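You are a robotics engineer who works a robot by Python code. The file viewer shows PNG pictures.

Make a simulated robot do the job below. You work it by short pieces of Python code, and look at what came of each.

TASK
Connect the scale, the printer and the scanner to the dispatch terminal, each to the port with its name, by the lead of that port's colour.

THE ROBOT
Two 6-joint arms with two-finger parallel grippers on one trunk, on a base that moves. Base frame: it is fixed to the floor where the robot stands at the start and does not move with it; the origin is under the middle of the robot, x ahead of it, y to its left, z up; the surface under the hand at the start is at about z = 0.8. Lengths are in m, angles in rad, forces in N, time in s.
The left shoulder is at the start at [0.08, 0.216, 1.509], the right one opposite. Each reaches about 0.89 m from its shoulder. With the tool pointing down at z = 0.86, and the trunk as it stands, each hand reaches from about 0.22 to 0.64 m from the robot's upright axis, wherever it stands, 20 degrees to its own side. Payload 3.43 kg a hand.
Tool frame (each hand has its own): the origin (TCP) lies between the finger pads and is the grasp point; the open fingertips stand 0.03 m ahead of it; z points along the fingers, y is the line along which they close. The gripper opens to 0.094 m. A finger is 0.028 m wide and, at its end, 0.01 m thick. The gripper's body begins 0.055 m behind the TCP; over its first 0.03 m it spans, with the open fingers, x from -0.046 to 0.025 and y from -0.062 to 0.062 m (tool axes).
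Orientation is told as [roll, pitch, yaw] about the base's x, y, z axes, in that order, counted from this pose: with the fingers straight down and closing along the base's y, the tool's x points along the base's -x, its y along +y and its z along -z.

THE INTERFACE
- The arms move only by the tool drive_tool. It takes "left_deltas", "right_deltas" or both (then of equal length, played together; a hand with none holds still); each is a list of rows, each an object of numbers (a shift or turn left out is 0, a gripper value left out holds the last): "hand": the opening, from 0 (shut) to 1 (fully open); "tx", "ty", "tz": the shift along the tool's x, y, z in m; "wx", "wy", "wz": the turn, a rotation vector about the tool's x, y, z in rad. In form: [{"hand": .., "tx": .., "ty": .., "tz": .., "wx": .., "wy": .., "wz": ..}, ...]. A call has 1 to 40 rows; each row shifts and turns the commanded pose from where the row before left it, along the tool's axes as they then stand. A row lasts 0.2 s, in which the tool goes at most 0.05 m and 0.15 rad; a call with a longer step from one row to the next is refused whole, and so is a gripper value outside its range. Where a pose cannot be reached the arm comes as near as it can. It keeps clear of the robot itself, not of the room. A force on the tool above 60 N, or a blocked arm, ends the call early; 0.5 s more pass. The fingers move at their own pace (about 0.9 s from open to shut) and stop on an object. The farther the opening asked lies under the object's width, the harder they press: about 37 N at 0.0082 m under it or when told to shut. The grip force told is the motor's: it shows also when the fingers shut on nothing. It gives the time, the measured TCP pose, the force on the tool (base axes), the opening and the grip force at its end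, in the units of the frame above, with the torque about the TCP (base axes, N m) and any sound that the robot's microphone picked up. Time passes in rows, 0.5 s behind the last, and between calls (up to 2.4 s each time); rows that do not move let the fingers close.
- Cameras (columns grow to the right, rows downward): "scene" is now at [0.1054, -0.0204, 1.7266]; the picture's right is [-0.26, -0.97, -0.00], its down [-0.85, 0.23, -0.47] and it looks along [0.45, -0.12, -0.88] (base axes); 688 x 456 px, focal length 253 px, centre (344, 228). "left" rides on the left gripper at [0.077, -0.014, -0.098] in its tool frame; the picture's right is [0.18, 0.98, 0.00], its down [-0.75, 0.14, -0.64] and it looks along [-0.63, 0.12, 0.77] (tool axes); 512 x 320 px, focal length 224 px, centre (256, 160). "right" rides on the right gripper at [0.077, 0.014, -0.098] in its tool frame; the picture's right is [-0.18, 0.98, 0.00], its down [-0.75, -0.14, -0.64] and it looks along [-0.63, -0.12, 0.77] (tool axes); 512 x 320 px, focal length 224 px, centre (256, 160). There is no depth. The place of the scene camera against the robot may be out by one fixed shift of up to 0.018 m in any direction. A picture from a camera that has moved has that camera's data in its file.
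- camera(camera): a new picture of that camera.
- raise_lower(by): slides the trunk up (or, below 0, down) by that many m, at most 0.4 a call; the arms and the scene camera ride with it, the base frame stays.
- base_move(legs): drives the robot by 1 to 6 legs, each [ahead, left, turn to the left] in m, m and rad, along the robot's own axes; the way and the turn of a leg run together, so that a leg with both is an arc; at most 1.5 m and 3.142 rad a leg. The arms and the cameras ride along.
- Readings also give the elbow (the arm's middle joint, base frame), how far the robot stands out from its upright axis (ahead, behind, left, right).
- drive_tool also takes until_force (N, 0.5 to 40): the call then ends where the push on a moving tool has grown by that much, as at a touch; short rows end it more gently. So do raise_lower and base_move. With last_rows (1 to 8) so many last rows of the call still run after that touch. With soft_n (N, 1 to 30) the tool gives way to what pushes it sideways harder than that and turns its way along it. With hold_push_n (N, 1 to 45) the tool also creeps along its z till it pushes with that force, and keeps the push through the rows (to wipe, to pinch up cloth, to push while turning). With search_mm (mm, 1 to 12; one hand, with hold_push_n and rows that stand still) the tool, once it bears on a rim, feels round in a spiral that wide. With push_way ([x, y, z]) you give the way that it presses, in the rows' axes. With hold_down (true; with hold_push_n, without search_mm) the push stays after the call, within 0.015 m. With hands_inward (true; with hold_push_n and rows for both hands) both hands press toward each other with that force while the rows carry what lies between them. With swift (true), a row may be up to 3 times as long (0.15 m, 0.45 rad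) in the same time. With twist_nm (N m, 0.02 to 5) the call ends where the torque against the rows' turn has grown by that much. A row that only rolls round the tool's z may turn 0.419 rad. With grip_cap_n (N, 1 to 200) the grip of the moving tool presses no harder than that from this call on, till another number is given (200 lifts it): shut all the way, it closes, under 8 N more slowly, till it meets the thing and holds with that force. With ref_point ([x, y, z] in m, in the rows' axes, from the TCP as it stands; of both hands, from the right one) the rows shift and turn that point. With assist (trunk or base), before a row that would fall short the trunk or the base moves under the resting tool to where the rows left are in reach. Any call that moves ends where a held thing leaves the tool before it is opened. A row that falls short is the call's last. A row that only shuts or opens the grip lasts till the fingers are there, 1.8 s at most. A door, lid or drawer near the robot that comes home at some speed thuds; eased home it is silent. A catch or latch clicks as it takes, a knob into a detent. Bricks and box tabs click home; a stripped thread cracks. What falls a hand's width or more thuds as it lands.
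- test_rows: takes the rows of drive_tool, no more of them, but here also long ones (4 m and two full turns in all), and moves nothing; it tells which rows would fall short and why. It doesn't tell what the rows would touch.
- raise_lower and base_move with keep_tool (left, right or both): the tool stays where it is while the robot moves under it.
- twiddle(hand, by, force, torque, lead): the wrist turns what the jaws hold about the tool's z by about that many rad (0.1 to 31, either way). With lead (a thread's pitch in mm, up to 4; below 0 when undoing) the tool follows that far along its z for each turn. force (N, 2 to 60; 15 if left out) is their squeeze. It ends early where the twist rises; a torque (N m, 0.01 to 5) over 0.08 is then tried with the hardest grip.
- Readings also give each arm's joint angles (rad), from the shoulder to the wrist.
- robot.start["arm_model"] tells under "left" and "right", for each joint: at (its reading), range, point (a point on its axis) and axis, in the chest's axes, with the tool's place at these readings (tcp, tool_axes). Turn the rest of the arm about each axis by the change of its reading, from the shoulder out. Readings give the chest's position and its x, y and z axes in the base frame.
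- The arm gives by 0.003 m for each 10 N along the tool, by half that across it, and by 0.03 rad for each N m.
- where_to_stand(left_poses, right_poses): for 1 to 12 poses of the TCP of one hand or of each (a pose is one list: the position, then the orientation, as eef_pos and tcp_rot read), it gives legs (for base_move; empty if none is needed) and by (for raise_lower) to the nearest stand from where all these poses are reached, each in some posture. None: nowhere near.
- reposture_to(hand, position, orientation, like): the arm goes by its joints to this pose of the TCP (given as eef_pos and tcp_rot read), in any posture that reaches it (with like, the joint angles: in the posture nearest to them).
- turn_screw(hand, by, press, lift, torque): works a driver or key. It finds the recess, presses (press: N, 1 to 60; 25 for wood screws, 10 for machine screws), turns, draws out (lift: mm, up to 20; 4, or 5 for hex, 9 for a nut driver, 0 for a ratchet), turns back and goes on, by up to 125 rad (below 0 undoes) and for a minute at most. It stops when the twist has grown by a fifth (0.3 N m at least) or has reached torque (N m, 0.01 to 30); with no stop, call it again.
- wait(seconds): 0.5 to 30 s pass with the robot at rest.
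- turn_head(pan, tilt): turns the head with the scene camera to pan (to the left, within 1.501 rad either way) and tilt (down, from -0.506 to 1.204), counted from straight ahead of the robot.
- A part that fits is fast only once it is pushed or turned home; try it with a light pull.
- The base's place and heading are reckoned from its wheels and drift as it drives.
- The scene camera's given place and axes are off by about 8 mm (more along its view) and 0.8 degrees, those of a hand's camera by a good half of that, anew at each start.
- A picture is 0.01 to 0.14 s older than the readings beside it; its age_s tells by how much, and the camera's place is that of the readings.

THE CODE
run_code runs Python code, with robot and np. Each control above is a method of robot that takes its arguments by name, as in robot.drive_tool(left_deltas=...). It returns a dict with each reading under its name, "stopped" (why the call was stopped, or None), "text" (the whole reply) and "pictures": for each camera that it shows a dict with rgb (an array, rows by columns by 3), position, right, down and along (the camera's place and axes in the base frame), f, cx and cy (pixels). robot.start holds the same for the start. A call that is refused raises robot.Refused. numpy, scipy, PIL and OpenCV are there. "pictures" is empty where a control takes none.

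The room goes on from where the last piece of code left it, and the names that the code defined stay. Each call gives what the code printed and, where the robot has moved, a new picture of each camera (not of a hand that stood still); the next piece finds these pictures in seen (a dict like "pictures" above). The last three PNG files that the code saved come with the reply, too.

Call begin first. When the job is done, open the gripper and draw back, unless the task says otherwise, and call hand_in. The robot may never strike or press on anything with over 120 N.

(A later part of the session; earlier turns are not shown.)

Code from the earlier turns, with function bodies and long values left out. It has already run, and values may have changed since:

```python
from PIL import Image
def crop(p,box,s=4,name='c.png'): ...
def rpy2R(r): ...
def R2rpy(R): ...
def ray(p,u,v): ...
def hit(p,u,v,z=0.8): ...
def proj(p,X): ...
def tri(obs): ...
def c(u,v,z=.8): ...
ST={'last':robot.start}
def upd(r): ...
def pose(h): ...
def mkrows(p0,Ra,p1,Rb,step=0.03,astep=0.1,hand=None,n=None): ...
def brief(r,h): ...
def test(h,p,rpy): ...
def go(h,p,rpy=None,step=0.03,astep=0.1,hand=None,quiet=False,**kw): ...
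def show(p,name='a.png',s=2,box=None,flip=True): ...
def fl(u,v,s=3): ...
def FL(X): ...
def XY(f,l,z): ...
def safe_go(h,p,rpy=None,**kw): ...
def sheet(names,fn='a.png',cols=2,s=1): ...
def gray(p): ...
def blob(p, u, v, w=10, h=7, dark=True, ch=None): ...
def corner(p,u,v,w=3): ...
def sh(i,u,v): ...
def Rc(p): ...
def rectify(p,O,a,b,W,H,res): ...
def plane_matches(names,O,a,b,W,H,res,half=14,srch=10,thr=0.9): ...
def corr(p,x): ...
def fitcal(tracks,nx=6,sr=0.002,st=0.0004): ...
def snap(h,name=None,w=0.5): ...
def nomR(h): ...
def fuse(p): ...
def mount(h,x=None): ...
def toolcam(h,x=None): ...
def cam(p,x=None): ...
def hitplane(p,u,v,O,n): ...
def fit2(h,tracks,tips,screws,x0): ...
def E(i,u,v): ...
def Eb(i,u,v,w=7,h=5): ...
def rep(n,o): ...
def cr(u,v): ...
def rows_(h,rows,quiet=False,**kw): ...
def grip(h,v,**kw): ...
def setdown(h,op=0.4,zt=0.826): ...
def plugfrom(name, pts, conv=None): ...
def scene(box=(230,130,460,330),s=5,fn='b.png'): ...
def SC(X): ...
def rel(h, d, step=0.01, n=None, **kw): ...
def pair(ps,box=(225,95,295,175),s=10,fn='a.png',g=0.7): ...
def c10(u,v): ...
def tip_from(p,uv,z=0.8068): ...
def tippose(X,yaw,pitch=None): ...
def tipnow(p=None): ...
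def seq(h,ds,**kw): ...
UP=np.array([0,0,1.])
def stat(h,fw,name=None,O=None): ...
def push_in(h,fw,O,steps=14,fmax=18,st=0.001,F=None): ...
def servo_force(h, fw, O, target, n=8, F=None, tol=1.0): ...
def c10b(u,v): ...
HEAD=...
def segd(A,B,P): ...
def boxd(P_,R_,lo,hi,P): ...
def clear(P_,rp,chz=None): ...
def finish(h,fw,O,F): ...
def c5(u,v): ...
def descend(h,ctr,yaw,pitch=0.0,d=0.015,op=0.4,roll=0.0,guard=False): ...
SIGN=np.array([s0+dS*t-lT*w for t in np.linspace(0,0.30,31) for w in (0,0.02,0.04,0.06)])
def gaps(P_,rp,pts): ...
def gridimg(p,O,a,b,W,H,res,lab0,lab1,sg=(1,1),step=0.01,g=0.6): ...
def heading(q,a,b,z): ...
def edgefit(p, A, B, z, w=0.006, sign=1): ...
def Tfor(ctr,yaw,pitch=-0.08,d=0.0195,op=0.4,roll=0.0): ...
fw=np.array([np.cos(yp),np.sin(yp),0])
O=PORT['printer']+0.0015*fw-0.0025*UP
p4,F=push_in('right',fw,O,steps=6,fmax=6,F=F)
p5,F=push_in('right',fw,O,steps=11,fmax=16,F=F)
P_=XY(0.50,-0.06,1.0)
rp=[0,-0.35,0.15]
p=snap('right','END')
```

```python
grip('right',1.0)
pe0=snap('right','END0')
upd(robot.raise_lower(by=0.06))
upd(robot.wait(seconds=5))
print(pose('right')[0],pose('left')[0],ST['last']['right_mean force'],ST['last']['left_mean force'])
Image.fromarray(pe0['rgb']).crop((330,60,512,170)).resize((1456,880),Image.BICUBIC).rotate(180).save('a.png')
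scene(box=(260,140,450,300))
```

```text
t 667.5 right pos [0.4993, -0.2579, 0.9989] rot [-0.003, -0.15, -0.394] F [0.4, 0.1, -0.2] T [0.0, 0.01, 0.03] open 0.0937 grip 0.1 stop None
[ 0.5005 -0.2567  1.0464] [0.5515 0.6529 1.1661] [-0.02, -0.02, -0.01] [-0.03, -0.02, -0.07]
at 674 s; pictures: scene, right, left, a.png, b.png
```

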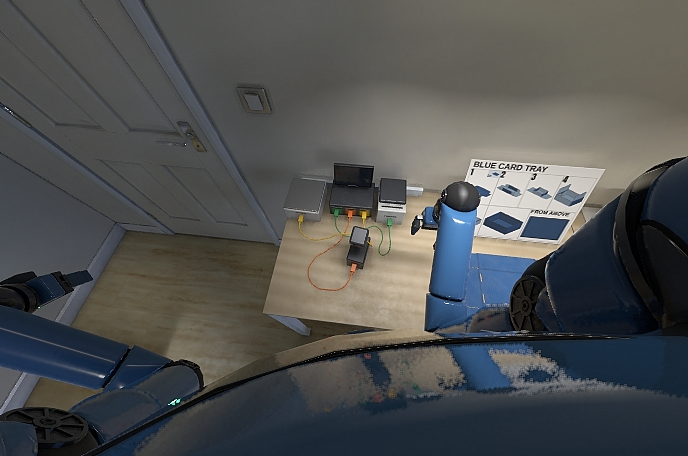

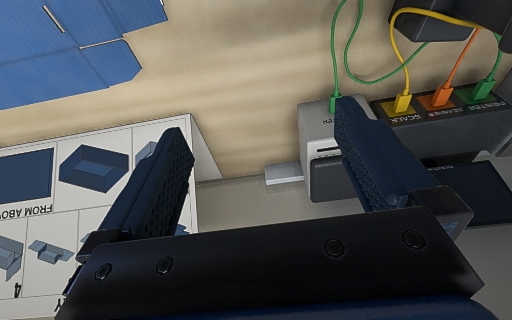

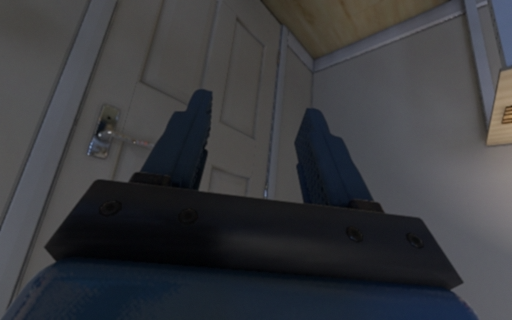

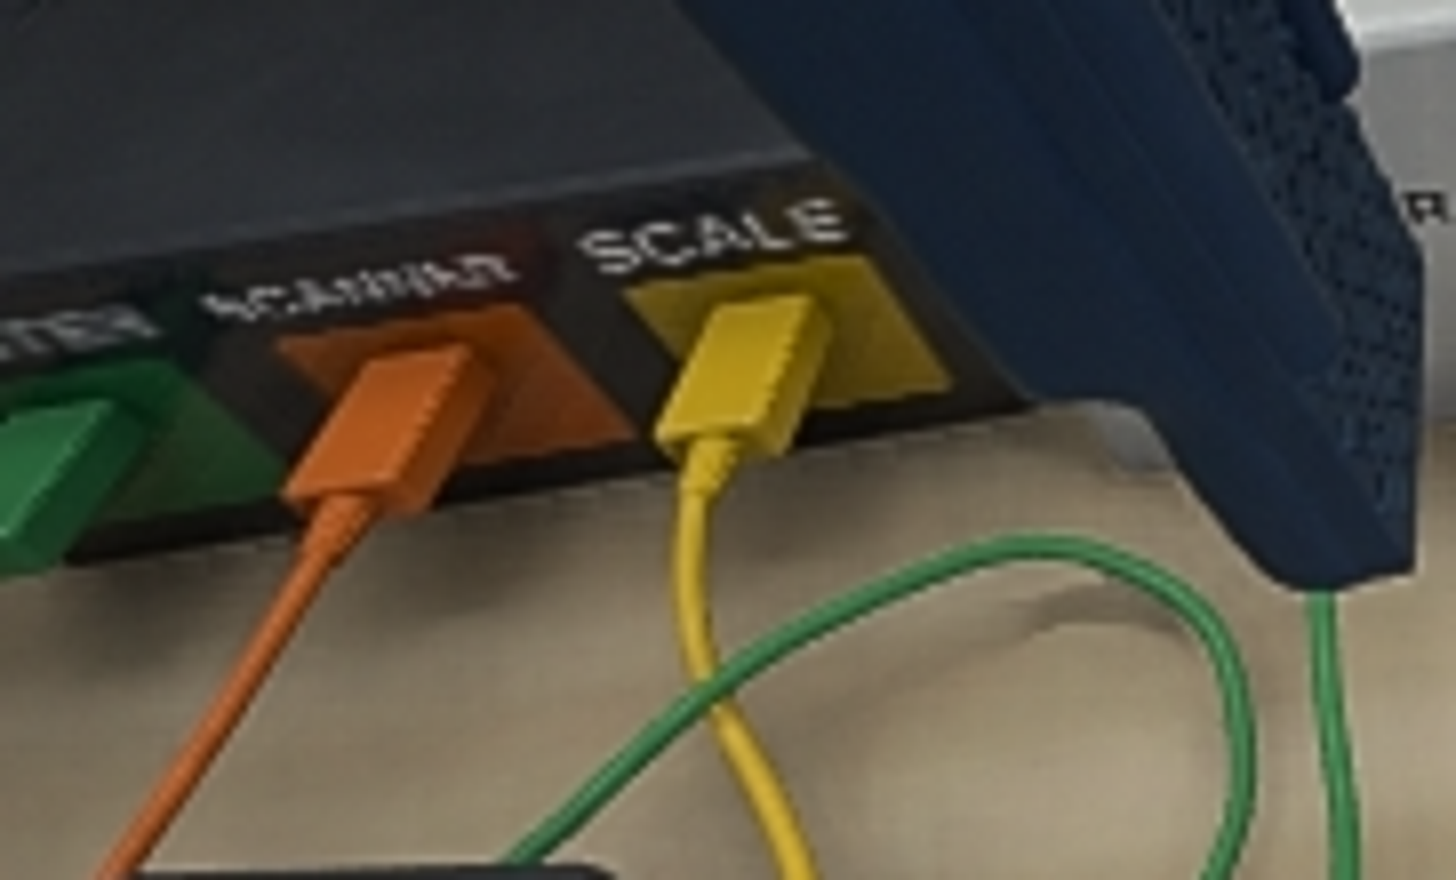

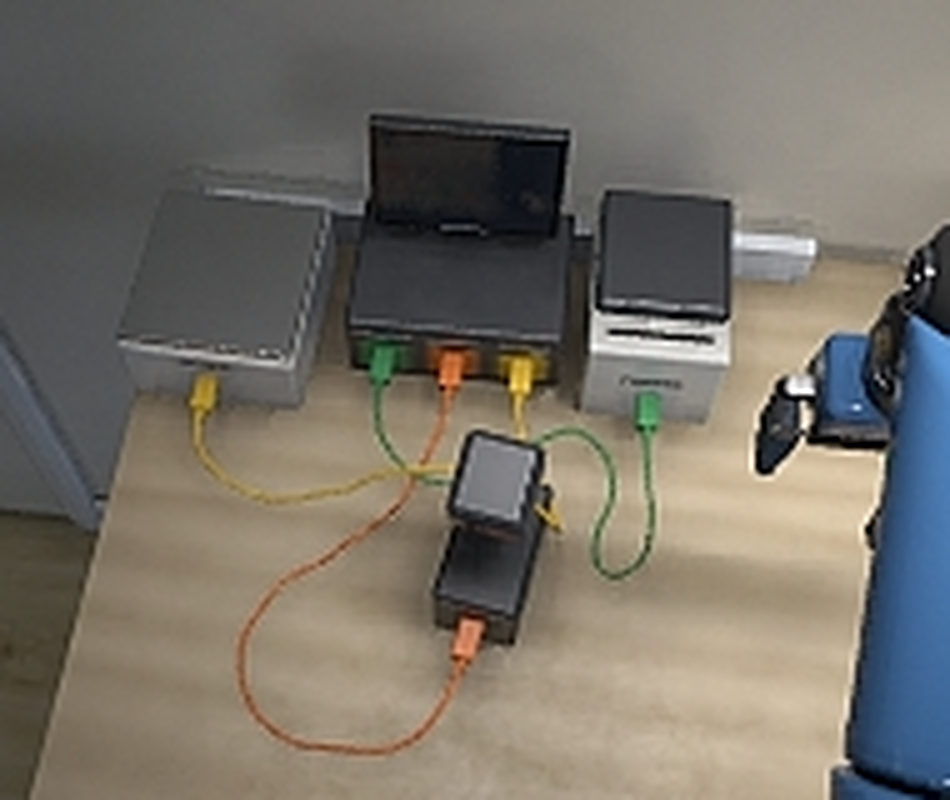

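Request:
hand_in()

```text
Handed in.
```

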